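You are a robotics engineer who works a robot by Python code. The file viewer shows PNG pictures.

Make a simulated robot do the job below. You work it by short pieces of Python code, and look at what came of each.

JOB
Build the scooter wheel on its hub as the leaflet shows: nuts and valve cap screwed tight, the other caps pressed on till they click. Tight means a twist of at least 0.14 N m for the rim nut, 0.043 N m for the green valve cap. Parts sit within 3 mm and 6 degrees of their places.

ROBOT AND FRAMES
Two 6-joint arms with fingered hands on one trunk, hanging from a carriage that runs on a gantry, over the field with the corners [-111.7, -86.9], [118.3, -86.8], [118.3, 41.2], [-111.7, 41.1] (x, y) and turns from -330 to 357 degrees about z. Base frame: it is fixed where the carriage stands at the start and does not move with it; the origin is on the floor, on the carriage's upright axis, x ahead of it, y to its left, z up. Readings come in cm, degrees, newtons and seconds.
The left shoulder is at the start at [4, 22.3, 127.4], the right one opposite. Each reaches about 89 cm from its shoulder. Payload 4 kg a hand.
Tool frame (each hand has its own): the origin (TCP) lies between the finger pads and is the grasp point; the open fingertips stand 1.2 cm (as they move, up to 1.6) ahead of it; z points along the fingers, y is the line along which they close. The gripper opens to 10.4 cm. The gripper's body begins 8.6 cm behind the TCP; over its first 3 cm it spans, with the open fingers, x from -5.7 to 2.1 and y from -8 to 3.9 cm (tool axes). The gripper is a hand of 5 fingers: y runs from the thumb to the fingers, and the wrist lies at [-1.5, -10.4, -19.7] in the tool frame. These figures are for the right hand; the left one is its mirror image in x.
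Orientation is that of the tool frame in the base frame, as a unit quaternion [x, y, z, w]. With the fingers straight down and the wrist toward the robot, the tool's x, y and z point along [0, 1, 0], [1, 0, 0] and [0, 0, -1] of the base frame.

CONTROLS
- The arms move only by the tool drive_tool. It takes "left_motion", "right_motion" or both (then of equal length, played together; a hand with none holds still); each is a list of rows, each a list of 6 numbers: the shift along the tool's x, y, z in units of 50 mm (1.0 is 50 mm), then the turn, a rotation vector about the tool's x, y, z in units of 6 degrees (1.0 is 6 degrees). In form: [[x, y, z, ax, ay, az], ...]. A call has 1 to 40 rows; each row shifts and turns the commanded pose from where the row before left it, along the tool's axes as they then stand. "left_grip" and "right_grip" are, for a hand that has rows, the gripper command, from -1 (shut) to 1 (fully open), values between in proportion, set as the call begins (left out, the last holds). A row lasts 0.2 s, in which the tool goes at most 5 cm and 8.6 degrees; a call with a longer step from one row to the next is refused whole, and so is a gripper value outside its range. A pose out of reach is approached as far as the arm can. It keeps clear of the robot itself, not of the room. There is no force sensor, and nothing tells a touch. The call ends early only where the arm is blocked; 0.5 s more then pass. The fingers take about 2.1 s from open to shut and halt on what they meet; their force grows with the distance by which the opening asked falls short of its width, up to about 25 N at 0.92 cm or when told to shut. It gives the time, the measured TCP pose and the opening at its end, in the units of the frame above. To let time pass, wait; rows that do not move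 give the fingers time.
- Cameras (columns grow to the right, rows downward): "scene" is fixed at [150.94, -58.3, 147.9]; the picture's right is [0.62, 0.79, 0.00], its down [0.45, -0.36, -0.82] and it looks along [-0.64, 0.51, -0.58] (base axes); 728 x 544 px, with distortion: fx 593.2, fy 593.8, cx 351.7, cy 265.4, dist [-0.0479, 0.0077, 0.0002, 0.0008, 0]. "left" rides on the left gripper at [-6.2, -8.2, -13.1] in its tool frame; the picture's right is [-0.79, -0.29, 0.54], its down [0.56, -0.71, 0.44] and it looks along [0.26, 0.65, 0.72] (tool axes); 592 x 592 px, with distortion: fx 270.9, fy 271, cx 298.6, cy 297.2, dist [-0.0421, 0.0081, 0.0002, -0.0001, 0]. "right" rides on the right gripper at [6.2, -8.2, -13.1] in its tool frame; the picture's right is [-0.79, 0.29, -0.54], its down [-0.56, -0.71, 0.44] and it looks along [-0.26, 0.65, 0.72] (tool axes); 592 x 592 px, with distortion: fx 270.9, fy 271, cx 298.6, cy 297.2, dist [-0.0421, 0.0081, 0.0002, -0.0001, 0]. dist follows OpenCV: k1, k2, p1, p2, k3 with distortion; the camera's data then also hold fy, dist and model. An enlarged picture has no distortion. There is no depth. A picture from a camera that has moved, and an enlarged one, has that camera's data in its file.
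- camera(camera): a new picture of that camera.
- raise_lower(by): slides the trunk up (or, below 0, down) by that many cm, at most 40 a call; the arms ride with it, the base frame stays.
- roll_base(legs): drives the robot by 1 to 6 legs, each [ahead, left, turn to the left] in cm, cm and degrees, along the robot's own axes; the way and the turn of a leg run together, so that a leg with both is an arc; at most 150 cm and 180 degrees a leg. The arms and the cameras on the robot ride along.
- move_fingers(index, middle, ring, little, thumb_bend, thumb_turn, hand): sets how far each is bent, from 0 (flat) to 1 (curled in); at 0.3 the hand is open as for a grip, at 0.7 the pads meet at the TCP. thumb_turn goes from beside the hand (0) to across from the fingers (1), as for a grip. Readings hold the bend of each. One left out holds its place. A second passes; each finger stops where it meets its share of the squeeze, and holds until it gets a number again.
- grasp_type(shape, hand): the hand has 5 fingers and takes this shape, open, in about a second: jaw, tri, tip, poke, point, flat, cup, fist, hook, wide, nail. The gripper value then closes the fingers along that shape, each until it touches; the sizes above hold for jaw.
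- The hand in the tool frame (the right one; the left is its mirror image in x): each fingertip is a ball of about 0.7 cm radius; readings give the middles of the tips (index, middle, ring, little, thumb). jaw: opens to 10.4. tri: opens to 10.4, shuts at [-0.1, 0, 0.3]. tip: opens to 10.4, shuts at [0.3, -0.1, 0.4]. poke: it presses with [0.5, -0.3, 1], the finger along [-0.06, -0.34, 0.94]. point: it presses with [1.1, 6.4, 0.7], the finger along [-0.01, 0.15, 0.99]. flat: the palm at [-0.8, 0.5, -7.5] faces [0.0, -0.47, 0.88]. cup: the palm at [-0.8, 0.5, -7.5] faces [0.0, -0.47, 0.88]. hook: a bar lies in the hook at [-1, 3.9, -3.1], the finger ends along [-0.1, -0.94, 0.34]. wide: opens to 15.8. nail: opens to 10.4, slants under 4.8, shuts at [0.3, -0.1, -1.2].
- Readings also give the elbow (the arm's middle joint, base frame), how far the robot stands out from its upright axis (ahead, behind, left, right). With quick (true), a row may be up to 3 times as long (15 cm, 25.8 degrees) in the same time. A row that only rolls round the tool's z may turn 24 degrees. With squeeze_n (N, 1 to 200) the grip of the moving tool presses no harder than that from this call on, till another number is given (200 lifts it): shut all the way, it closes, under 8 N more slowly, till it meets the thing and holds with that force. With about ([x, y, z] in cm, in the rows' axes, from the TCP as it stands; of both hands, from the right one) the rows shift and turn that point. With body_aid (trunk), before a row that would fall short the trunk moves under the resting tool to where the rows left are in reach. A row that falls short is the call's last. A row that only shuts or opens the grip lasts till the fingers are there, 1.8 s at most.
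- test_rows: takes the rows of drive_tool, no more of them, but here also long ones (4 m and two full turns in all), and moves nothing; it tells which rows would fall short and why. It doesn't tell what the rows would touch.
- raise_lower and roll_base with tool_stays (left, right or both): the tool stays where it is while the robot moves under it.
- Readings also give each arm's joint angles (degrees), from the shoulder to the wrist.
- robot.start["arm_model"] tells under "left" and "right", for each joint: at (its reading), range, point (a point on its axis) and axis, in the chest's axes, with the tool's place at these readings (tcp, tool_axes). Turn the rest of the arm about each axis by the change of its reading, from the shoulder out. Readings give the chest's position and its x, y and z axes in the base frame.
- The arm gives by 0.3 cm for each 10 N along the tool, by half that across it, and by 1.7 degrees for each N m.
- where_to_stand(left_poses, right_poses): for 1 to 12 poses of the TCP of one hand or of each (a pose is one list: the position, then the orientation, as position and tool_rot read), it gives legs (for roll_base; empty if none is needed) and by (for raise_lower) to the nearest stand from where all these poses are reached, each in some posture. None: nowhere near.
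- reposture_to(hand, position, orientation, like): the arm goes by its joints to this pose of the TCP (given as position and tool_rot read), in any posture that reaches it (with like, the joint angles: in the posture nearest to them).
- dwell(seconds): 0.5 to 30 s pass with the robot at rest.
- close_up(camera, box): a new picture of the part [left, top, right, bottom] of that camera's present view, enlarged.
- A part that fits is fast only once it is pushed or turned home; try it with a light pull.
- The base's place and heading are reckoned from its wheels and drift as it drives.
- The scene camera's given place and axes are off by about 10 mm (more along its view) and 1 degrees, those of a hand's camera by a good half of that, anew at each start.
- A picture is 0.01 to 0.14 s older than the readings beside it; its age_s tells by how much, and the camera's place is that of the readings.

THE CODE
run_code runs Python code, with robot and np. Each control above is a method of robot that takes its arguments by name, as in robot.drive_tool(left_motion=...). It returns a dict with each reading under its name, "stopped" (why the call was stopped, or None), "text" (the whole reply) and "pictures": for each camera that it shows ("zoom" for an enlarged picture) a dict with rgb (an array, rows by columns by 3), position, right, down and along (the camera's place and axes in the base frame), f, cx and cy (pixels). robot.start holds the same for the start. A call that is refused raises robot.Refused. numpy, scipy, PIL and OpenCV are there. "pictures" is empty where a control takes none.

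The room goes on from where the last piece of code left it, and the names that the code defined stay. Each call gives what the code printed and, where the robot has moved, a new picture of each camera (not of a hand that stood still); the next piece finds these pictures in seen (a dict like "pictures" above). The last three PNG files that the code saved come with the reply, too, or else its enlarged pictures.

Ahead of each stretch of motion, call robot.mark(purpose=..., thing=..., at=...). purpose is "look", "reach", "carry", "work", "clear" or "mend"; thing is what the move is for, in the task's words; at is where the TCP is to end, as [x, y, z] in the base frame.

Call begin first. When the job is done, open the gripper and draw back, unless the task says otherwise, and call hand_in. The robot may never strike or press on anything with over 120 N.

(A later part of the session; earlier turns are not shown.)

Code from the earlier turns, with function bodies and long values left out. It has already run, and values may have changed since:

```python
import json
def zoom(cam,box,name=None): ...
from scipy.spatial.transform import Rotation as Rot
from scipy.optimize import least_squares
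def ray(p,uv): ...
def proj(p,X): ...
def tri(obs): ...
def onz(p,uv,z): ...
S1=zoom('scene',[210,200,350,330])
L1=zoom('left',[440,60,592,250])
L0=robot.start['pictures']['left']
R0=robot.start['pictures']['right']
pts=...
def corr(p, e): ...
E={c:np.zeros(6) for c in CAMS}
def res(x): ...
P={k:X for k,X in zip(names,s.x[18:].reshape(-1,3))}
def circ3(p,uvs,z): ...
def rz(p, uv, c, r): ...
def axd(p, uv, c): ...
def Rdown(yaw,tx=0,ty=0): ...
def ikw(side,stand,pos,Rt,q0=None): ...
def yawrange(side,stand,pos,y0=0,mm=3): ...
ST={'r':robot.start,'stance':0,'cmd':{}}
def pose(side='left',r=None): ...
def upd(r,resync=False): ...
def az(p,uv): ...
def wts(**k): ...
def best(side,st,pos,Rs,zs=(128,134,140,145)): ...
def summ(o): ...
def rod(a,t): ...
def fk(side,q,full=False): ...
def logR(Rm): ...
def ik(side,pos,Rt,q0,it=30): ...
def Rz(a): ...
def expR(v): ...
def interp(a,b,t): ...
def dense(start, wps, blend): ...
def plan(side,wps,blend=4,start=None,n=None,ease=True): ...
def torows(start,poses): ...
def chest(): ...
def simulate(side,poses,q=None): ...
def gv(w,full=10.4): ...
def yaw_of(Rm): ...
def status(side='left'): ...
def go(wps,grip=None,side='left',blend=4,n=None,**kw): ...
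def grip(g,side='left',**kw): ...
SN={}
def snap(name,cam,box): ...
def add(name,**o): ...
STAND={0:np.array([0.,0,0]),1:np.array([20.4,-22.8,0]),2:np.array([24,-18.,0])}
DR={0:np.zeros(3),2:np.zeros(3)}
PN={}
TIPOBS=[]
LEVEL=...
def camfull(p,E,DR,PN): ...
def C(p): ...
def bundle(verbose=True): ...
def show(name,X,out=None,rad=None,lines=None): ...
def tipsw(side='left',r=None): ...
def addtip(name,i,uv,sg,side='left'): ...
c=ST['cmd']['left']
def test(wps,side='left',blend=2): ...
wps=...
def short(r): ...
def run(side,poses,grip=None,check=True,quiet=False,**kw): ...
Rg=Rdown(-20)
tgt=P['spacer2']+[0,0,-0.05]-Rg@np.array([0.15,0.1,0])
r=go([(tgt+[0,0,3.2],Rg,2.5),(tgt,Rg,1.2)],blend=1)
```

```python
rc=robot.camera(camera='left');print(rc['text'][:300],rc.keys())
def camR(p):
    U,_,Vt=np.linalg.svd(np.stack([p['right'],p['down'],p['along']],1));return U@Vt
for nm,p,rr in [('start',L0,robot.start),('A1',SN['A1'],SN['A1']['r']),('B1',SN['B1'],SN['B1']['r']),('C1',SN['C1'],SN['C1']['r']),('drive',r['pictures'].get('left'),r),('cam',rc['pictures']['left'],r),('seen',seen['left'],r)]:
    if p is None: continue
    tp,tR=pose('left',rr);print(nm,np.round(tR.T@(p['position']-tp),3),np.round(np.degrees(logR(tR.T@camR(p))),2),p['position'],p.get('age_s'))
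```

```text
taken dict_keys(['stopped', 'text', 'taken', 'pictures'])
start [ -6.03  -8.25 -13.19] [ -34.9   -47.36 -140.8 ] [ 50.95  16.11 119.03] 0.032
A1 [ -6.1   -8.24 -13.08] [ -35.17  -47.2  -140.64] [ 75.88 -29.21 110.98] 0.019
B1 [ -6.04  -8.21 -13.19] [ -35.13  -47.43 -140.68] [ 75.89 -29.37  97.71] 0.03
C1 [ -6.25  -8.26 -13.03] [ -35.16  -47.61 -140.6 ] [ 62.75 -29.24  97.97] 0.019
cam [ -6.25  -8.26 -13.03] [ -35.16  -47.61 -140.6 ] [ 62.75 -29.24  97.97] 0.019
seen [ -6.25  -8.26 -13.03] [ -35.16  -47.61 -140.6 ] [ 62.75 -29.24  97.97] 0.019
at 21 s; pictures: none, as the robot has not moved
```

```python
MOUNT={}
sm=[(pose('left',rr),p) for p,rr in [(L0,robot.start),(SN['A1'],SN['A1']['r']),(SN['B1'],SN['B1']['r']),(SN['C1'],SN['C1']['r'])]]
MOUNT['left']=(np.array([-6.17,-8.22,-13.1]),Rot.from_matrix([t[1].T@camR(p) for t,p in sm]).mean().as_matrix())
t_=pose('right',robot.start);MOUNT['right']=(np.array([6.17,-8.22,-13.1]),t_[1].T@camR(R0))
def toolraw(p):
    T=p.get('_T')
    if T is None:
        mp,mR=MOUNT[p['cam']];Rt=camR(p)@mR.T;a=(p['position']-Rt@mp,Rt)
        T=p['_T']=interp(a,pose(p['cam'],p.get('r',robot.start)),0.5)
    return T
def toolfull(p,DR,PN):
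    pos,Rm=toolraw(p);n=PN.get(p['key'])
    if n is not None: pos=pos+n[:3];Rm=expR(np.radians(n[3:]))@Rm
    d=DR.get(p['stance'])
    if d is not None:
        Rd=Rz(d[2]);s0=STAND[p['stance']];pos=Rd@(pos-s0)+s0+[d[0],d[1],0];Rm=Rd@Rm
    return pos,Rm
def camfull(p,E,DR,PN):
    if p['cam']=='scene':
        if '_R' not in p: p['_R']=camR(p)
        pos,Rm=p['position'],p['_R']
    else:
        tp,tR=toolfull(p,DR,PN);mp,mR=MOUNT[p['cam']];pos,Rm=tp+tR@mp,tR@mR
    e=E[p['cam']];pos=pos+Rm@e[:3];Rm=Rm@expR(np.radians(e[3:]))
    q={k:p[k] for k in ('f','cx','cy','fy','dist') if k in p};q['position']=pos;q['right'],q['down'],q['along']=Rm.T
    return q
def TL(p): return toolfull(SN[p] if isinstance(p,str) else p,DR,PN)
TIPOBS=[(p,(p if p['cam']!='scene' else [q for q in SN.values() if q['cam']=='left' and q['key'][1]==p['key'][1]][0]),Xt,uv,sg) for p,side,Xt,uv,sg in TIPOBS]
def addtip(name,hand,i,uv,sg):
    p=SN[name];TIPOBS.append((p,SN[hand],np.array(p['r'][SN[hand]['cam']+'_fingertips'][i]),np.array(uv,float),sg))
def bundle(verbose=True):
    names=[k for k in pts if len(pts[k])>1];X0=np.array([P[k] if k in P else tri([(C(p),uv) for p,uv in pts[k]])[0] for k in names])
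    pics={id(p):p for k in names for p,uv in pts[k]};pics.update({id(o[i]):o[i] for o in TIPOBS for i in (0,1)})
    keys=sorted({p['key'] for p in pics.values() if p['cam']!='scene'});sts=sorted({p['stance'] for p in pics.values() if p['cam']!='scene'}-{2})
    byp={i:[(j,uv) for j,k in enumerate(names) for p,uv in pts[k] if id(p)==i] for i in pics}
    byp={i:(np.array([a for a,b in v],int),np.array([b for a,b in v],float)) for i,v in byp.items() if v}
    cams=['scene','left','right'];n1=18+3*len(sts);n2=n1+6*len(keys)
    def un(x): return {c:x[6*i:6*i+6] for i,c in enumerate(cams)},{s:x[18+3*i:21+3*i] for i,s in enumerate(sts)},{k:x[n1+6*i:n1+6*i+6] for i,k in enumerate(keys)},x[n2:].reshape(-1,3)
    def res(x):
        e,d,n,X=un(x);r=[]
        for i,(j,uv) in byp.items(): r.append(((proj(camfull(pics[i],e,d,n),X[j])-uv)/1.2).ravel())
        for p,h,Xt,uv,sg in TIPOBS:
            tp,tR=toolfull(h,d,n);r.append((proj(camfull(p,e,d,n),tp+tR@Xt)[0]-uv)/sg)
        r+=[e['scene']/np.array([.8,.8,2,.7,.7,.7]),e['left']/.4,e['right']/.4]+[v/np.array([.6,.6,.6]) for v in d.values()]+[v/np.array([.06]*3+[.1]*3) for v in n.values()]
        Dd=dict(zip(names,X))
        for grp in LEVEL:
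            z=np.array([Dd[g][2] for g in grp if g in Dd]);r.append((z-z.mean())/0.02)
        return np.concatenate(r)
    x0=np.r_[np.concatenate([E[c] for c in cams]),np.concatenate([DR.get(s,np.zeros(3)) for s in sts]),np.concatenate([PN.get(k,np.zeros(6)) for k in keys]),X0.ravel()]
    s=least_squares(res,x0,loss='soft_l1',f_scale=1.5,max_nfev=25)
    e,d,n,X=un(s.x);E.update(e);DR.update(d);PN.update(n);P.update(zip(names,X))
    print('E',e,'DR',d,'cost',round(s.cost,1));print('PN',list(n.items())[-6:])
    for k in names:
        rr=[np.linalg.norm(proj(C(p),P[k])[0]-uv) for p,uv in pts[k]]
        if verbose or max(rr)>2.5: print(k,P[k],np.round(rr,1))
    print('tips',[np.round(proj(C(p),TL(h)[0]+TL(h)[1]@Xt)[0]-uv).tolist() for p,h,Xt,uv,sg in TIPOBS])
LEVEL.append(['spacer_top','spacer2'])
snap('C3','left',[70,370,320,592])
```

```text
at 21 s; pictures: C3.png
```

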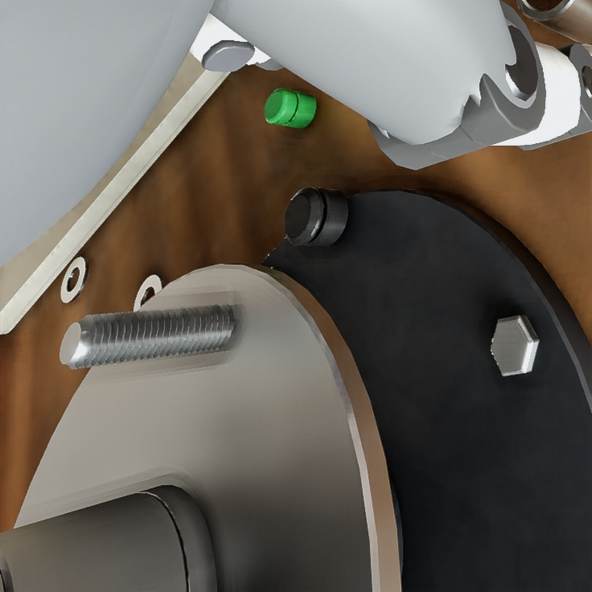

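```python
add('C3',stud_d=(69,342),cap3=(297,215),bolt2=(510,346),green_top=(274,106),wash2=(73.5,280));add('C1',spacer2=(259,266))
pts['stud_d'][0]=(S1,(267,171.5))
bundle(False)
for k in ('boss','spacer_top','spacer2','cap1_top','wash1','wash3','stud_a','stud_b','stud_c','stud_d','bolt1'): print(k,P[k])
tp,tR=TL('C1');print(tp,tR.T@(P['spacer2']-tp),ST['cmd']['left'][0],np.degrees(logR(tR@ST['cmd']['left'][1].T)))
```

```text
E {'scene': array([ 0.1 ,  0.34,  2.93,  0.15, -0.12, -0.15]), 'left': array([-0.4 ,  0.58,  0.46, -0.23,  0.1 , -0.83]), 'right': array([ 0.1 ,  0.14, -0.1 , -0.09, -0.17,  0.27])} DR {0: array([-0.16, -0.37,  0.1 ])} cost 29.5
PN [(('left', 0), array([ 0.  , -0.  ,  0.03,  0.01, -0.05,  0.02])), (('left', 15.1), array([-0.05, -0.02,  0.01, -0.02,  0.01, -0.  ])), (('left', 17.3), array([ 0.04, -0.05, -0.  , -0.05,  0.08, -0.05])), (('left', 21.3), array([ 0.01,  0.09, -0.04, -0.04, -0.03,  0.05])), (('right', 0), array([-0.  , -0.  ,  0.  ,  0.02,  0.  , -0.01]))]
tips [[-1.0, -0.0], [1.0, -9.0], [2.0, 18.0], [-0.0, 0.0], [2.0, -3.0], [4.0, -2.0], [5.0, -2.0], [3.0, 1.0], [3.0, 1.0]]
boss [ 67.71 -13.33  91.68]
spacer_top [ 79.84 -19.86  84.61]
spacer2 [ 72.73 -26.1   84.59]
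cap1_top [ 72.14 -23.2   83.32]
wash1 [78.78 -6.7  82.23]
wash3 [ 94.38 -15.36  83.21]
stud_a [ 64.48 -16.54  90.64]
stud_b [ 64.43 -10.08  90.64]
stud_c [ 70.96 -10.08  90.64]
stud_d [ 70.97 -16.56  90.64]
bolt1 [67.67 -6.87 83.42]
[ 72.53 -26.17  84.79] [0.14 0.16 0.19] [ 72.7  -26.17  84.6 ] [-0.13  0.39 -0.07]
at 21 s; pictures: none, as the robot has not moved
```

```python
def rel(d,v=1.0,side='left',**kw):
    c=ST['cmd'][side];return go([(c[0]+np.array(d,float),c[1],v)],side=side,**kw)
robot.mark(purpose='reach',thing='spacer sleeve',at=[72.6,-26.1,84.55])
rel([0,0,-0.25]);r=grip(-1,squeeze_n=10)
hubc=np.mean([P['stud_'+k] for k in 'abcd'],0);print(hubc)
c=ST['cmd']['left']
for y in (30,20,10):
    Rg=Rdown(y);tg=np.array([hubc[0],hubc[1],95.2])-Rg@np.array([0.15,0.1,0])
    wps=[(c[0]+[0,0,10],c[1],2.5),(tg+[0,0,0.5],Rg,3),(tg+[0,0,-2.6],Rg,1)]
    print(y,simulate('left',plan('left',wps)),test(wps))
snap('D1','left',[240,280,380,420])
```

```text
left t 21.8 pos [ 72.65 -26.27  84.64] yaw -20.0 dev [-0.05 -0.1   0.29] rot dev [-0.08  0.51  0.05] w 3.74 q [-10.  -7.   0.  91. -24. -48.  29.] chest z 144.45
left t 23.3 pos [ 72.68 -26.28  84.69] yaw -20.0 dev [-0.02 -0.11  0.34] rot dev [-0.08  0.51  0.05] w 1.37 q [-10.  -7.   0.  91. -24. -48.  29.] chest z 144.45
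tips [[-0.73, 1.15, 0.49], [0.97, 1.35, 0.36], [2.56, -0.77, -5.53], [4.22, -0.88, -6.24], [0.06, -1.82, 0.32]]
[ 67.71 -13.32  90.64]
30 {'ok': True, 'margin': np.float64(10.7), 'jump': np.float64(7.0), 'elbow_z': 110, 'q': array([-21., -10.,   0., 112., -44., -77.,  72.])} left hand would fall short: row 6, 7 (row 6: the arm would meet the robot's body; short by 0.7 cm and 3.0 degrees; another posture of the arm reaches the last pose; with body_aid the robot looks for a place from which the rows are in reach)
left fingertips at the last pose, as now bent (base frame): [[69.0, -13.5, 92.3], [68.3, -11.9, 92.4], [65.8, -11.6, 98.3], [64.7, -10.3, 99.0], [66.1, -14.4, 92.5]]
20 {'ok': True, 'margin': np.float64(12.0), 'jump': np.float64(6.9), 'elbow_z': 110, 'q': array([-24.,  -9.,   0., 114., -40., -71.,  64.])} every row is in reach
left fingertips at the last pose, as now bent (base frame): [[69.0, -13.7, 92.3], [68.5, -12.1, 92.4], [66.1, -11.2, 98.3], [65.3, -9.8, 99.0], [65.9, -14.1, 92.5]]
10 {'ok': True, 'margin': np.float64(13.0), 'jump': np.float64(6.6), 'elbow_z': 110, 'q': array([-27.,  -6.,   0., 116., -35., -66.,  55.])} every row is in reach
left fingertips at the last pose, as now bent (base frame): [[68.9, -13.9, 92.3], [68.7, -12.3, 92.4], [66.5, -11.0, 98.3], [65.9, -9.5, 99.0], [65.8, -13.8, 92.5]]
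at 23 s; pictures: scene, left, D1.png
```

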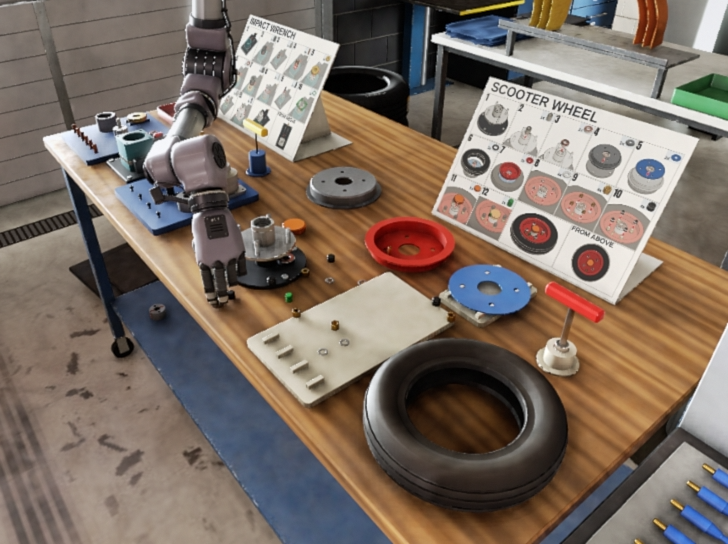

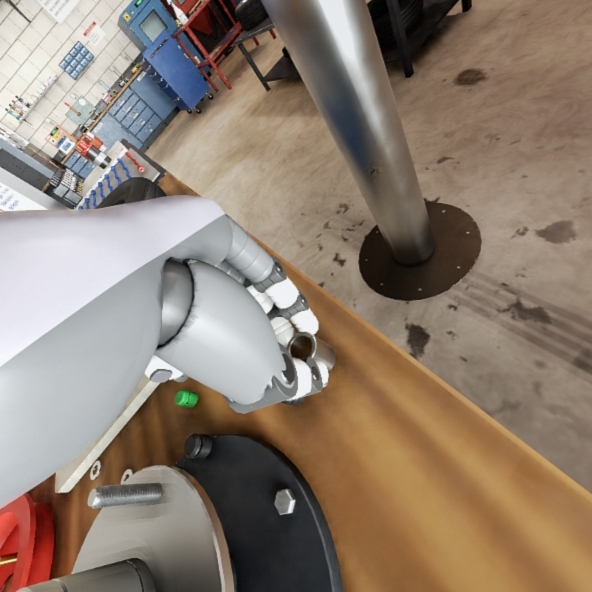

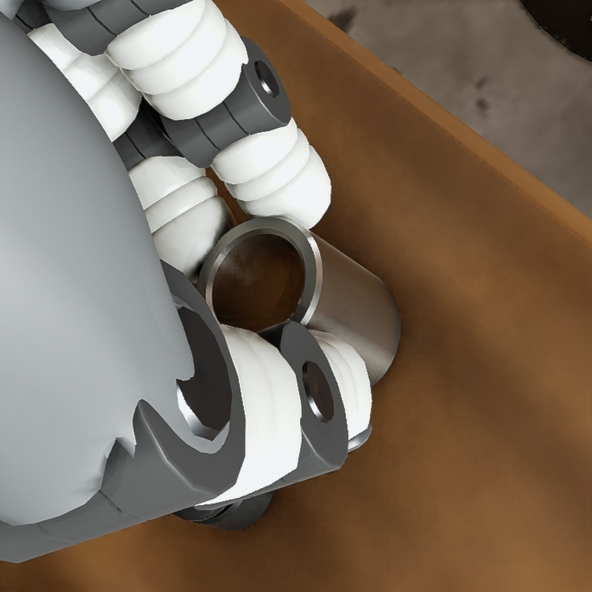

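```python
import re
def tipsat(rows,side='left'):
    t=robot.test_rows(**{side+'_motion':rows})['text'];return np.array(json.loads(re.search(r'\(base frame\): (\[\[.*\]\])',t).group(1)))
print(tipsat([[0]*6]),np.array(tipsw()))
def getcmd(side='left'):
    # commanded pose, from where test_rows says the fingertips would be
    T=np.array(ST['r'][side+'_fingertips']);a=[]
    for k in range(3):
        v=[0]*6;v[k]=20;w=[0]*6;w[k]=-20
        a.append((tipsat([v],side).mean(0),tipsat([w],side).mean(0)))
    M=np.array([(p-q)/200 for p,q in a]).T;U,_,Vt=np.linalg.svd(M);Rm=U@Vt
    return np.mean([(p+q)/2 for p,q in a],0)-Rm@T.mean(0),Rm
g=getcmd();print(g[0],ST['cmd']['left'][0],pose()[0],np.degrees(logR(g[1]@ST['cmd']['left'][1].T)),np.degrees(logR(g[1]@pose()[1].T)))
```

```text
[[ 73.5 -27.2  84.1]
 [ 74.2 -25.7  84.2]
 [ 72.9 -23.5  90.1]
 [ 73.2 -21.9  90.8]
 [ 70.9 -25.5  84.3]] [[ 73.51 -27.36  84.19]
 [ 74.28 -25.83  84.32]
 [ 72.88 -23.6   90.21]
 [ 73.35 -22.    90.92]
 [ 70.99 -25.6   84.38]]
[ 72.63 -26.15  84.56] [ 72.7  -26.17  84.35] [ 72.68 -26.28  84.69] [-0.08  0.22  0.04] [-0.   -0.29 -0.01]
at 23 s; pictures: scene
```

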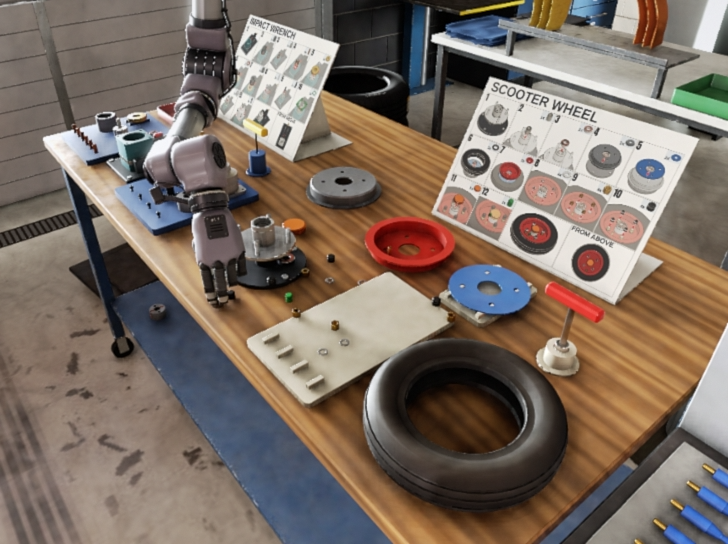

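```python
ST['cmd']['left']=g
c=g;Rg=Rdown(20);tg=np.array([hubc[0],hubc[1],94.8])-Rg@np.array([0.2,-0.1,0])
robot.mark(purpose='carry',thing='spacer sleeve into the hub bore',at=(tg-[0,0,2.2]).tolist())
r=go([(c[0]+[0,0,11.5],c[1],2.5),(tg+[0,0,1.2],Rg,3),(tg,Rg,1)],blend=3)
def boxat(cam,X,size):
    p=dict(robot.camera(camera=cam)['pictures'][cam]);p['cam']=cam;p['stance']=ST['stance'];p['key']=(cam,ST['r']['clock']);p['r']=ST['r']
    u,v=proj(C(p),X)[0];W,H=(728,544) if cam=='scene' else (592,592);h=size*H/W
    l=int(np.clip(u-size/2,0,W-size));t=int(np.clip(v-h/2,0,H-h));return [l,t,l+size,int(t+h)]
def look(name,cam,X,size): return snap(name,cam,boxat(cam,np.array(X,float),size))
look('E1','left',[hubc[0],hubc[1],92.5],110);look('E2','scene',[hubc[0],hubc[1],92],100);look('E3','left',[hubc[0],hubc[1],89],260)
print(r['left_fingertips'],getcmd()[0]-ST['cmd']['left'][0])
```

```text
left t 26.2 pos [ 67.88 -13.57  94.76] yaw 20.0 dev [ 0.01 -0.1  -0.04] rot dev [-0.07 -0.09  0.04] w 1.26 q [-24.  -9.   0. 118. -40. -74.  60.] chest z 144.45
[[-0.66, 1.3, 0.38], [1.02, 1.15, 0.36], [2.64, -0.42, -6.55], [4.27, -0.73, -7.17], [0.02, -1.57, 0.37]] [ 0.03 -0.02 -0.  ]
at 26 s; pictures: scene, left, E1.png, E2.png, E3.png
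```

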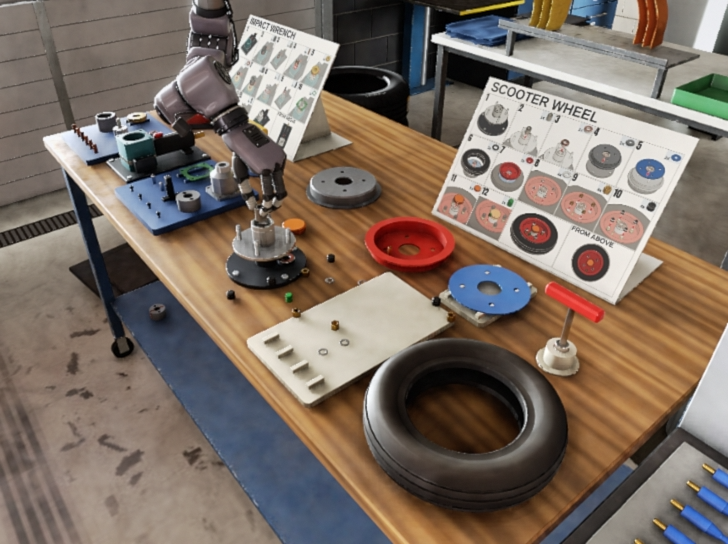

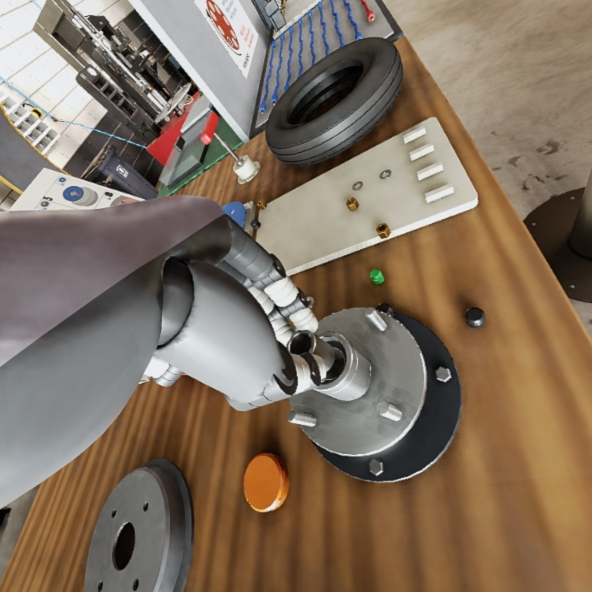

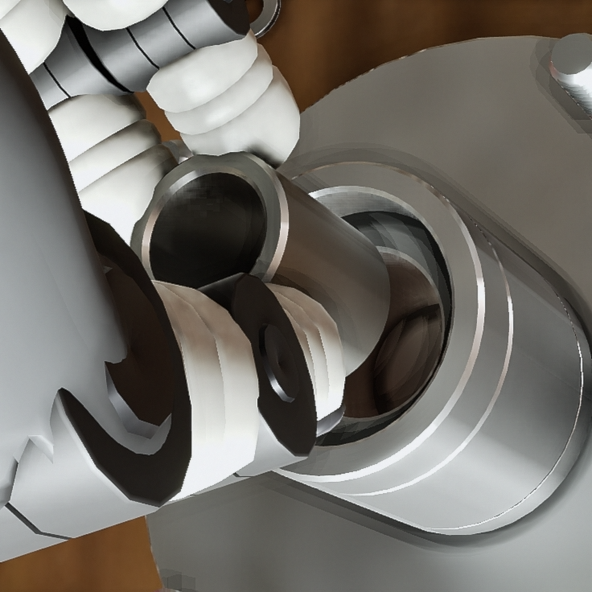

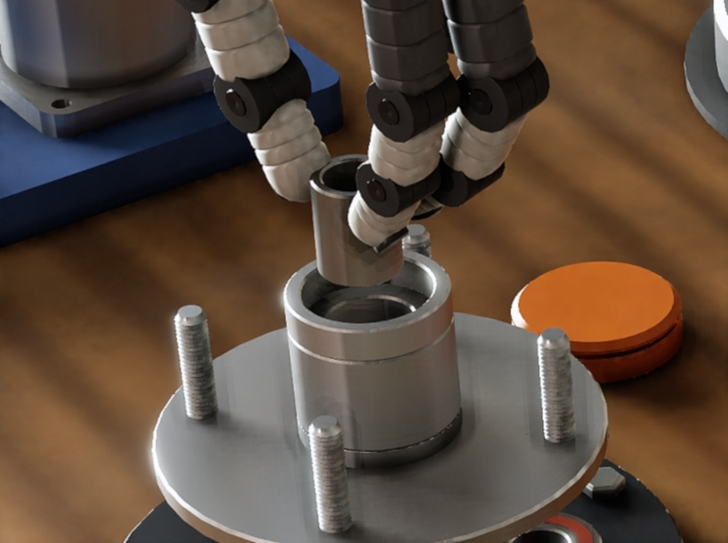

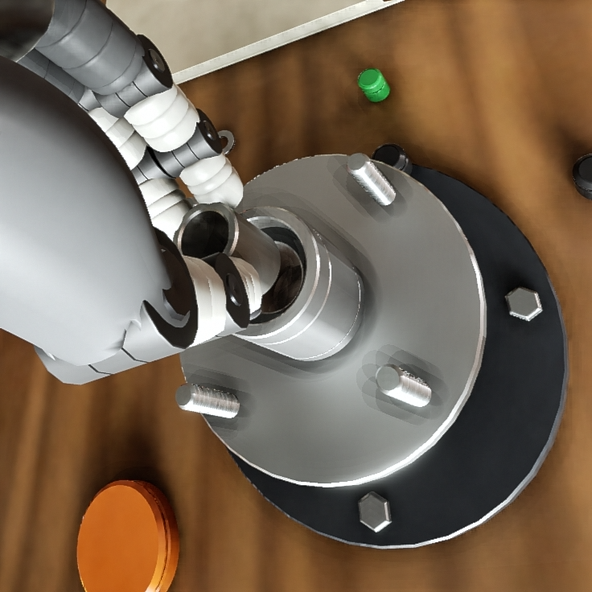

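```python
add('E3',stud_d=(357,162),stud_a=(386,377),stud_b=(184,396),bolt2=(523,303),green_top=(371,78))
add('E2',stud_a=(190,313),stud_b=(417,230),stud_c=(554,335),stud_d=(325,423),bolt1=(605,478))
bundle(False)
hubc=np.mean([P['stud_'+k] for k in 'abcd'],0);print(hubc,P['boss'])
def ring(c,R,n=(0,0,1),N=73):
    n=np.array(n,float);n/=np.linalg.norm(n);a=np.cross([0,1,0],n);a/=np.linalg.norm(a);b=np.cross(n,a)
    t=np.linspace(0,2*np.pi,N)[:,None];return np.array(c)+R*(np.cos(t)*a+np.sin(t)*b)
def d_circ(cam,uvs,c,R,n=(0,0,1)):
    L=proj(cam,ring(c,R,n,181));a=L[:-1];d=L[1:]-a;out=[];cc=proj(cam,c)[0]
    for uv in uvs:
        t=np.clip(((uv-a)*d).sum(1)/(d*d).sum(1),0,1);q=a+d*t[:,None];e=np.linalg.norm(q-uv,axis=1);i=e.argmin()
        out.append(e[i]*np.sign((uv-q[i])@(q[i]-cc)))
    return out
def d_sil(cam,uvs,c,R,n=(0,0,1)):
    out=[]
    for uv in uvs:
        o,d=ray(cam,uv);m=np.cross(d,n);m/=np.linalg.norm(m);out.append((abs((c-o)@m)-R)*cam['f']/((c-o)@cam['along']))
    return out
def fitbody(obs,x0,free,prior=None):
    # body of revolution: x=(x,y,z,tiltx,tilty,dR); obs: (pic,kind,height,R,points)
    x0=np.array(x0,float);cams={o[0]:C(SN[o[0]]) for o in obs}
    def res(v):
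        x=x0.copy();x[free]=v;n=expR(np.radians([x[3],x[4],0]))[:,2];r=[]
        for nm,kind,h,R,uvs in obs:
            uvs=np.array(uvs,float);c=x[:3]+n*h
            if kind=='p': r+=list((proj(cams[nm],c)[0]-uvs[0]))
            else: r+=(d_circ if kind=='c' else d_sil)(cams[nm],uvs,c,R+x[5],n)
        if prior is not None: r+=list((x-x0)/np.array(prior))
        return np.array(r)
    s=least_squares(res,x0[free],loss='soft_l1',f_scale=2,diff_step=None);x=x0.copy();x[free]=s.x
    print('fit',np.round(x,2),'res',np.round(s.fun,1));return x
def body_lines(x,prof):
    n=expR(np.radians([x[3],x[4],0]))[:,2];return [ring(x[:3]+n*h,R,n) for h,R in prof]
tp,tR=TL('E1');print(tp)
x=fitbody([('E1','c',0,1.0,[(133,240),(165,173),(215,153),(280,190),(288,240)]),('E1','c',-2.55,1.0,[(390,300),(381,254),(372,350)]),
 ('E2','s',0,1.0,[(311,195),(317,260),(403,255)]),('E2','c',-2.55,1.0,[(360,286),(335,282),(385,282)]),('E2','c',0,1.0,[(345,156),(311,178),(340,198)])],list(tp)+[0,0,0],[0,1,2,3,4,5])
ls=body_lines(x,[(0,1+x[5]),(-2.55,1+x[5])])+[ring([hubc[0],hubc[1],91.68],1.62),ring([hubc[0],hubc[1],91.6],2.0),ring([hubc[0],hubc[1],90.68],1.1),ring([hubc[0],hubc[1],87.68],5.65)]
show('E1',[],lines=ls);show('E2',[],lines=ls)
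```

```text
E {'scene': array([ 0.04,  0.36,  2.93,  0.16, -0.08, -0.12]), 'left': array([-0.39,  0.59,  0.47, -0.22,  0.1 , -0.79]), 'right': array([ 0.11,  0.12, -0.14, -0.13, -0.18,  0.28])} DR {0: array([-0.12, -0.33,  0.08])} cost 35.3
PN [(('left', 0), array([ 0.  , -0.  ,  0.02, -0.  , -0.05,  0.03])), (('left', 15.1), array([-0.04, -0.01,  0.01, -0.02,  0.02, -0.01])), (('left', 17.3), array([ 0.04, -0.05, -0.01, -0.04,  0.08, -0.07])), (('left', 21.3), array([ 0.01,  0.11, -0.05, -0.04, -0.03,  0.04])), (('left', 26.2), array([-0.01, -0.01,  0.02,  0.01, -0.  ,  0.03])), (('right', 0), array([-0.  , -0.  ,  0.  ,  0.02,  0.01, -0.01]))]
tips [[-2.0, -0.0], [1.0, -9.0], [2.0, 18.0], [-1.0, 0.0], [2.0, -3.0], [4.0, -2.0], [5.0, -2.0], [3.0, 2.0], [3.0, 1.0]]
[ 67.74 -13.29  90.62] [ 67.73 -13.32  91.68]
[ 67.75 -13.54  94.83]
fit [ 67.65 -13.41  94.79   0.53  -0.72   0.02] res [-1.4  3.2 -0.9 -0.8  1.5 -0.1  0.6  0.2 -0.5  1.5  0.7 -1.8 -2.8 -0.3  0.1 -2.4  1.9]
at 26 s; pictures: E1.png, E2.png
```

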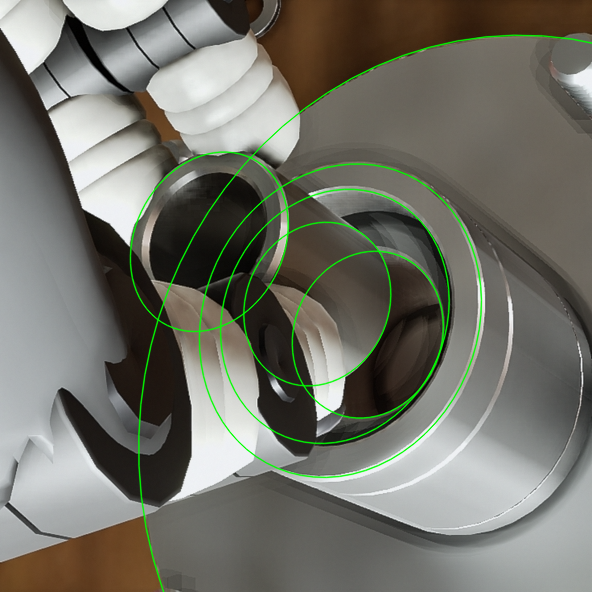

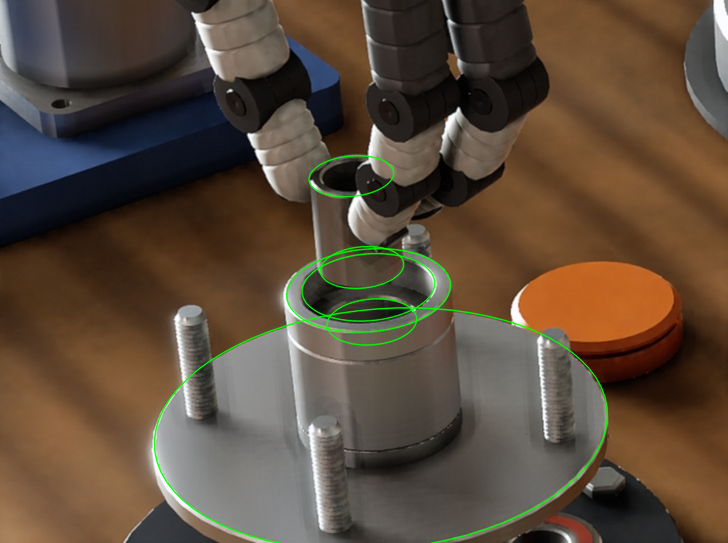

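```python
c=ST['cmd']['left']
r=go([(c[0]+[0.06,0.10,-0.6],c[1],0.7),(c[0]+[0.06,0.10,-1.9],c[1],0.5)],blend=0.2)
look('F1','left',[hubc[0],hubc[1],92],110);look('F2','scene',[hubc[0],hubc[1],92],100)
x2=x.copy();x2[:3]+=[0.06,0.1,-1.9]
ls=body_lines(x2,[(0,1.02)])+[ring([hubc[0],hubc[1],91.68],1.62)]
show('F1',[],lines=ls);show('F2',[],lines=ls)
```

```text
left t 27.4 pos [ 67.96 -13.43  92.88] yaw 20.0 dev [ 0.03 -0.06 -0.02] rot dev [ 0.    0.   -0.05] w 1.27 q [-24.  -8.   0. 114. -40. -72.  63.] chest z 144.45
at 27 s; pictures: scene, left, F1.png, F2.png
```

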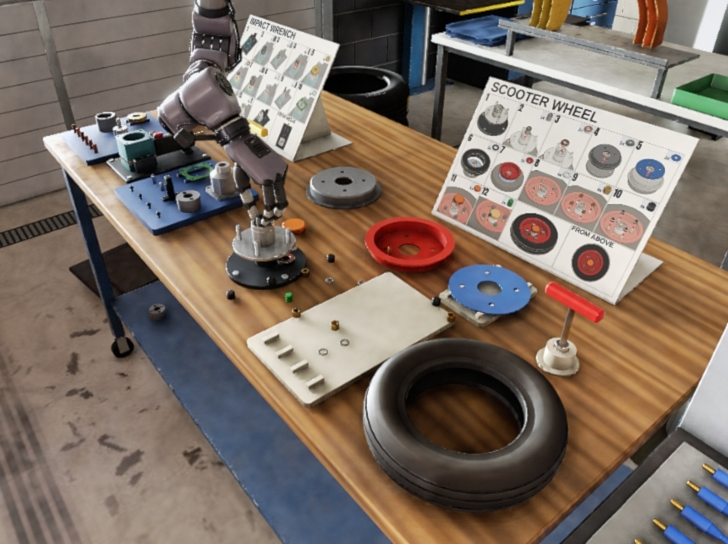

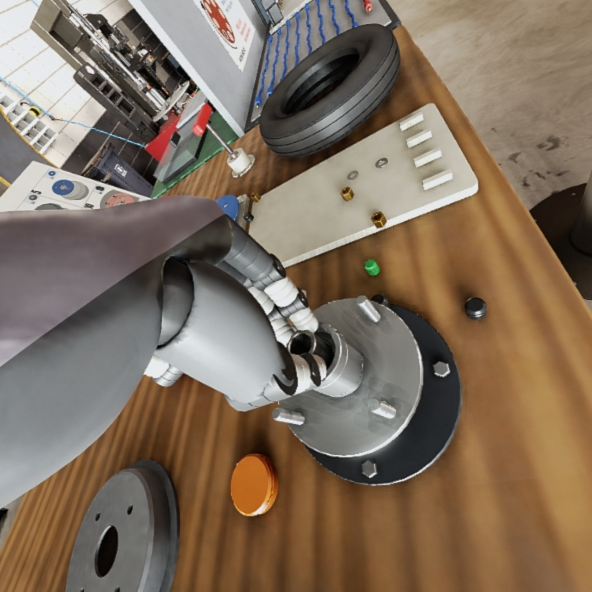

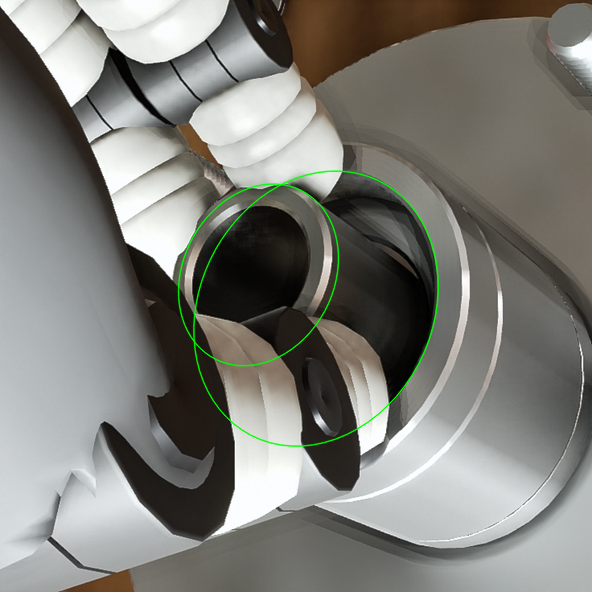

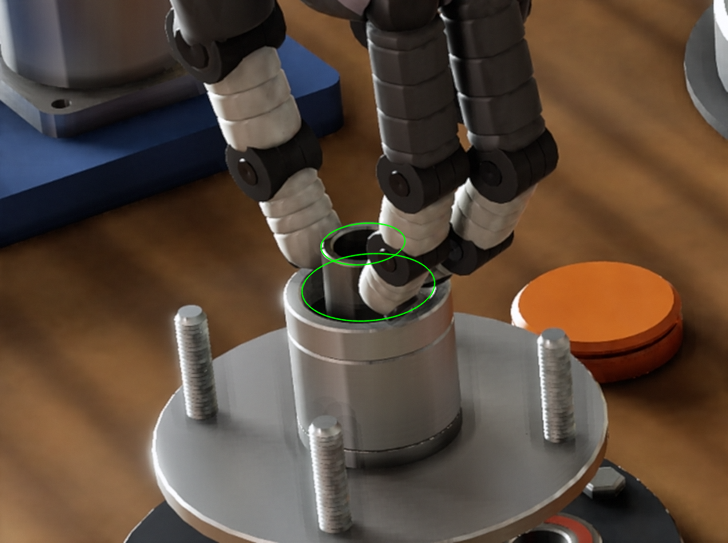

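```python
robot.mark(purpose='clear',thing='spacer sleeve',at=[68,-13.4,96])
grip(gv(4.6));rel([0,0,3],1.5)
look('G1','left',[hubc[0],hubc[1],91.5],110);look('G2','scene',[hubc[0],hubc[1],90],100)
ls=[ring([hubc[0],hubc[1],91.68],1.62),ring([hubc[0],hubc[1],90.68],1.02)]
show('G1',[],lines=ls)
```

```text
left t 29.1 pos [ 67.97 -13.43  92.91] yaw 20.0 dev [ 0.04 -0.06  0.01] rot dev [ 0.    0.   -0.05] w 4.47 q [-24.  -8.   0. 114. -40. -72.  63.] chest z 144.45
tips [[-0.84, 2.98, 0.37], [0.96, 2.99, 0.4], [2.6, -0.69, -5.67], [4.22, -0.99, -6.25], [-0.07, -3.16, 0.32]]
left t 30.2 pos [ 67.85 -13.49  95.81] yaw 20.0 dev [-0.08 -0.12 -0.09] rot dev [ 0.    0.   -0.05] w 4.47 q [-23.  -9.   0. 120. -40. -76.  59.] chest z 144.45
at 30 s; pictures: scene, left, G2.png, G1.png
```

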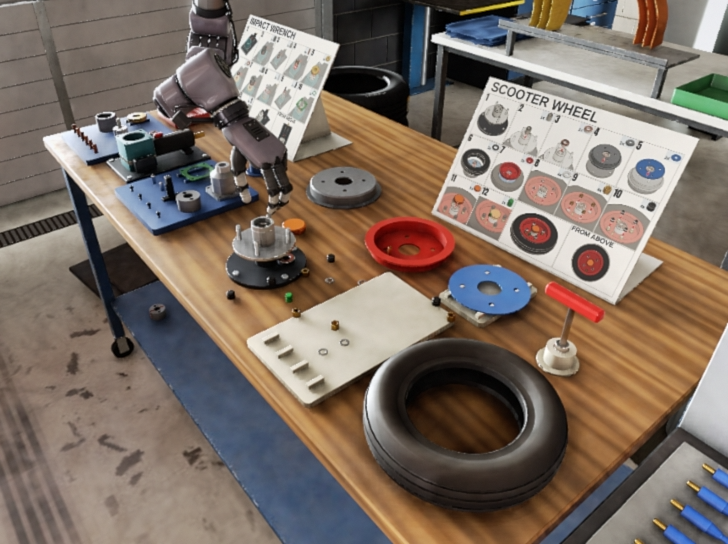

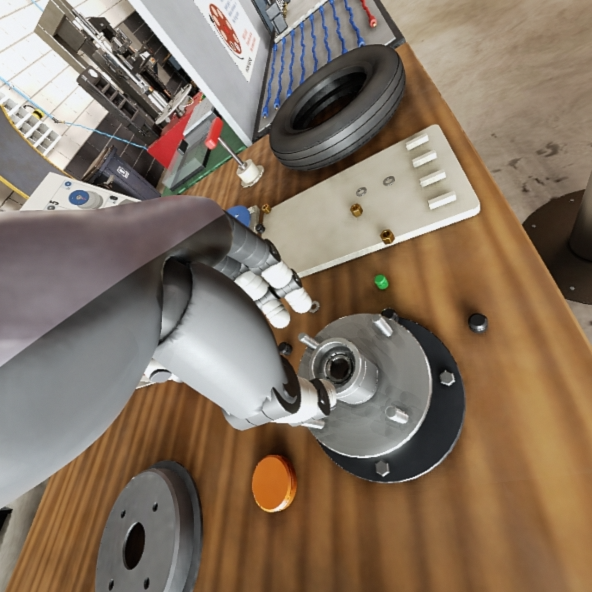

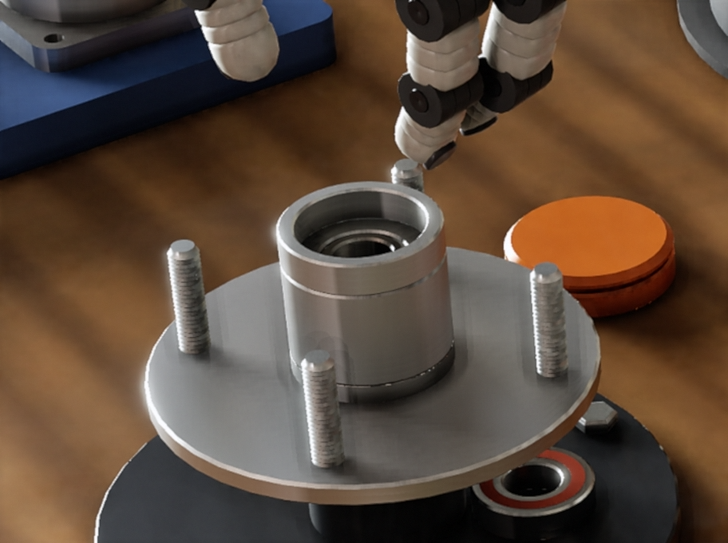

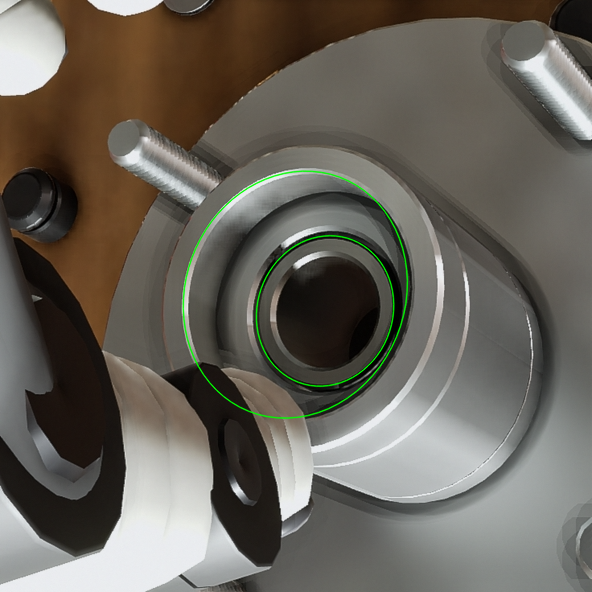

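```python
robot.mark(purpose='reach',thing='bearing',at=[70.1,-10.3,84.1])
r=upd(robot.grasp_type(shape='tip',hand='left'));print(r['left_fingertips'],r['left_bend'])
look('H1','left',[hubc[0],hubc[1],89],260);look('H2','scene',[hubc[0],hubc[1],99],130);look('H3','scene',[70,-10,84],100)
```

```text
[[-1.09, 5.82, 0.3], [0.9, -0.43, -4.47], [2.6, -0.69, -5.48], [4.22, -0.99, -6.25], [0.03, -5.81, 0.25]] [0.3, 0.92, 0.95, 0.96, 0.34, 0.98]
at 31 s; pictures: scene, left, H1.png, H2.png, H3.png
```

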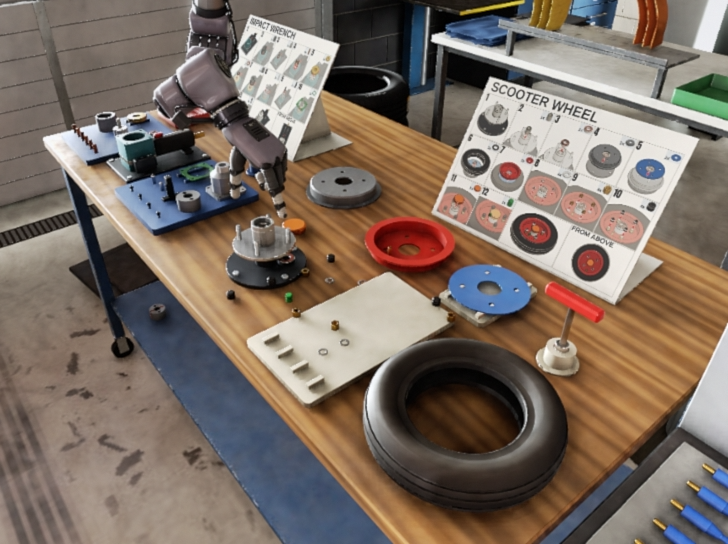

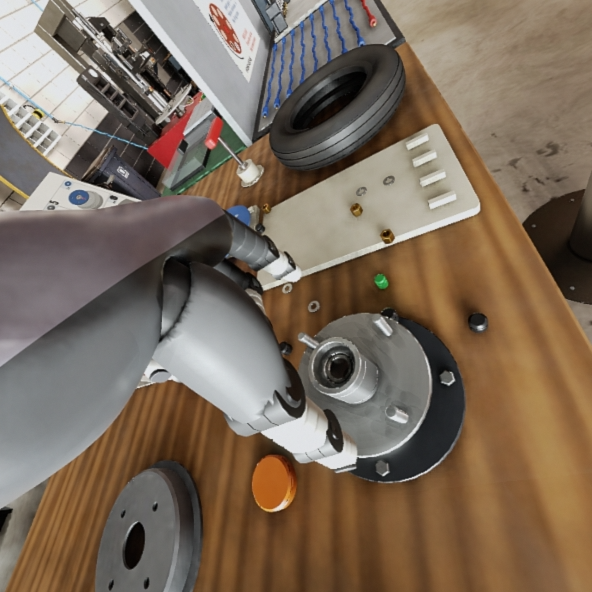

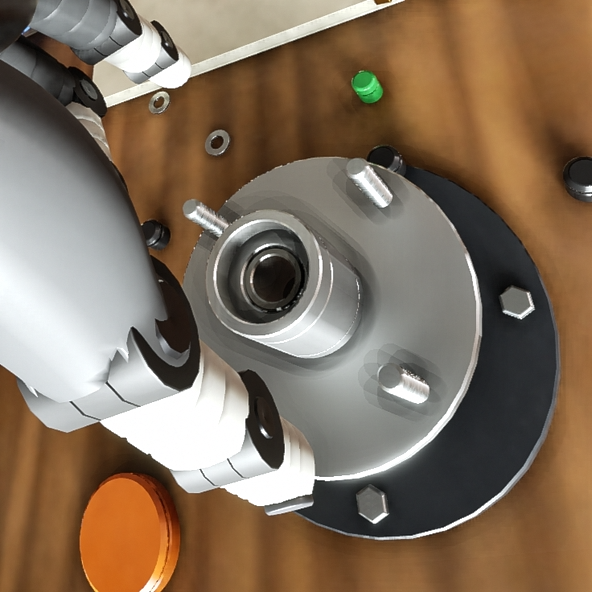

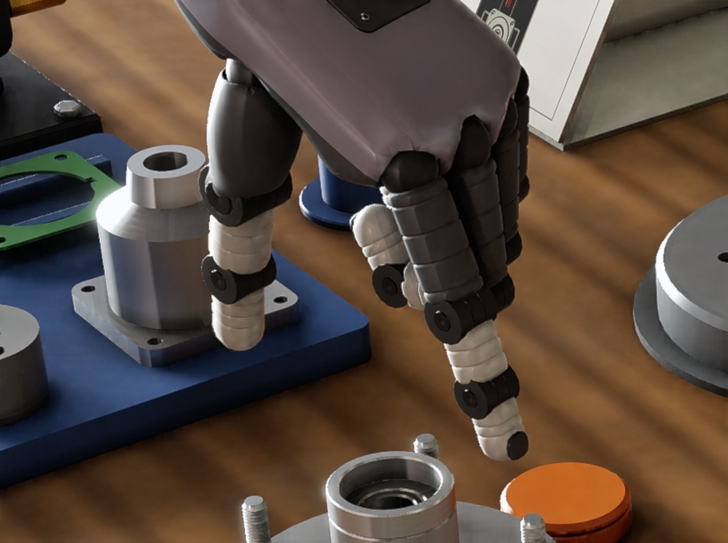

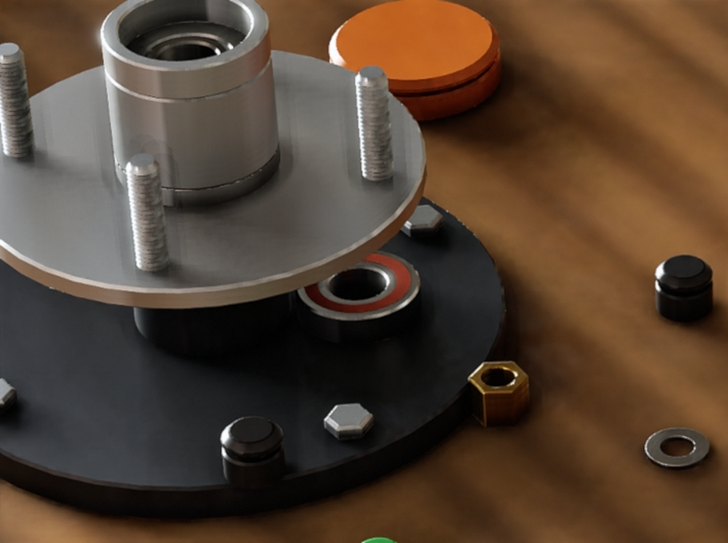

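```python
add('H1',stud_d=(357,168),stud_a=(387,375),stud_c=(191,208),bolt2=(516,301),green_top=(364,79),wash1=(217,142),wash2=(159,102))
add('H3',stud_a=(9,48),stud_c=(371,73),stud_d=(143,160),bolt3=(348,417),cap3=(252,430),nut1=(498,376),cap2_top=(683,267),wash1=(678,446),bear=(358,284))
pts['bear'].append((L1,(558,392)))
bundle(False);hubc=np.mean([P['stud_'+k] for k in 'abcd'],0);print(hubc,P['bear'],P['cap3'],P['nut1'],P['cap2_top'],P['bolt3'])
def intool(name,hand,uv,axis,val):
    o,d=ray(C(SN[name]),uv);tp,tR=TL(hand);o=tR.T@(o-tp);d=tR.T@d;return np.round(o+d*(val-o[axis])/d[axis],1)
print('tri w4.83 idx',[intool('A6','A1',uv,0,x_) for uv,x_ in [((416,377),-1.6),((420,280),-1.9),((378,70),-1.2)]],'thumb',[intool('A6','A1',uv,0,x_) for uv,x_ in [((101,257),-.9),((72,130),-1.1)]])
print('tri w3.74 idx',[intool('B2','B1',uv,0,x_) for uv,x_ in [((370,398),-1.6),((386,329),-1.9),((358,170),-1.2)]],'thumb',[intool('B2','B1',uv,0,x_) for uv,x_ in [((148,298),-.9),((112,190),-1.1)]])
print('tri w1.26 idx',[intool('E2','E1',uv,0,x_) for uv,x_ in [((380,190),-1.6),((390,114),-1.9)]],'thumb',[intool('E2','E1',uv,0,x_) for uv,x_ in [((236,104),-.9)]])
print('tip open idx',[intool('H2','H1',uv,0,x_) for uv,x_ in [((472,398),-1.9),((444,322),-2.0),((408,170),-1.2)]],'thumb',[intool('H2','H1',uv,0,x_) for uv,x_ in [((218,277),-.9),((220,200),-1.1),((238,72),0)]],'mid DIP',intool('H2','H1',(390,285),0,0.2))
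print('ring PIP',intool('C2','C1',(412,245),0,3.0),intool('C2','C1',(412,245),1,3.5),'little',intool('C2','C1',(473,177),1,3.0),intool('C2','C1',(473,177),1,2.0),'MCPs',[intool('C2','C1',uv,1,2.8) for uv in [(227,130),(321,118),(407,97),(473,57)]])
print('H2 PIPs',intool('H2','H1',(500,295),0,1.8),intool('H2','H1',(512,250),0,3.8),intool('H2','H1',(522,190),0,5.6))
```

```text
E {'scene': array([-0.07,  0.29,  3.  ,  0.11, -0.02, -0.15]), 'left': array([-0.4 ,  0.58,  0.48, -0.23,  0.11, -0.81]), 'right': array([ 0.13,  0.12, -0.1 , -0.12, -0.2 ,  0.27])} DR {0: array([-0.14, -0.28,  0.05])} cost 44.0
PN [(('left', 15.1), array([-0.04, -0.01,  0.  , -0.01,  0.01, -0.01])), (('left', 17.3), array([ 0.04, -0.05, -0.01, -0.04,  0.08, -0.07])), (('left', 21.3), array([ 0.  ,  0.11, -0.05, -0.03, -0.05,  0.04])), (('left', 26.2), array([-0.  , -0.01,  0.01,  0.01, -0.  ,  0.02])), (('left', 31.1), array([ 0.  , -0.  ,  0.02, -0.01,  0.02,  0.01])), (('right', 0), array([-0.  , -0.  ,  0.  ,  0.02,  0.01, -0.01]))]
stud_a [ 64.54 -16.52  90.61] [0.5 0.6 0.8 2.9 1.4 1.2]
tips [[-2.0, -0.0], [1.0, -9.0], [3.0, 18.0], [-0.0, 0.0], [2.0, -2.0], [4.0, -2.0], [5.0, -2.0], [3.0, 1.0], [3.0, 1.0]]
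[ 67.75 -13.29  90.61] [ 70.07 -10.27  83.92] [ 74.23 -16.06  84.3 ] [74.72 -9.24 83.2 ] [73.79 -2.78 83.31] [ 74.1  -13.26  83.39]
tri w4.83 idx [array([-1.6,  3.7, -1.1]), array([-1.9,  4.1, -3.7]), array([-1.2,  3.1, -7.9])] thumb [array([-0.9, -4.1, -1.8]), array([-1.1, -4.3, -4.9])]
tri w3.74 idx [array([-1.6,  3.1, -1. ]), array([-1.9,  3.9, -3.7]), array([-1.2,  3. , -7.8])] thumb [array([-0.9, -3.7, -1.7]), array([-1.1, -4.2, -5.1])]
tri w1.26 idx [array([-1.6,  2.4, -1.1]), array([-1.9,  3.2, -3.5])] thumb [array([-0.9, -2.5, -1.7])]
tip open idx [array([-1.9,  5.3, -1.4]), array([-2. ,  4.5, -3.8]), array([-1.2,  3. , -8. ])] thumb [array([-0.9, -5.5, -2.1]), array([-1.1, -4.8, -5. ]), array([ 0. , -4.5, -8.9])] mid DIP [ 0.2  0.6 -3. ]
ring PIP [ 3.   0.9 -1.9] [ 2.8  3.5 -3.8] little [ 4.6  3.  -5.2] [ 4.7  2.  -4.5] MCPs [array([-1.2,  2.8, -7.8]), array([ 1.1,  2.8, -7.6]), array([ 3.2,  2.8, -7.8]), array([ 5. ,  2.8, -8.7])]
H2 PIPs [ 1.8  3.6 -2.8] [ 3.8  2.6 -3.2] [ 5.6  1.7 -4.3]
at 31 s; pictures: none, as the robot has not moved
```

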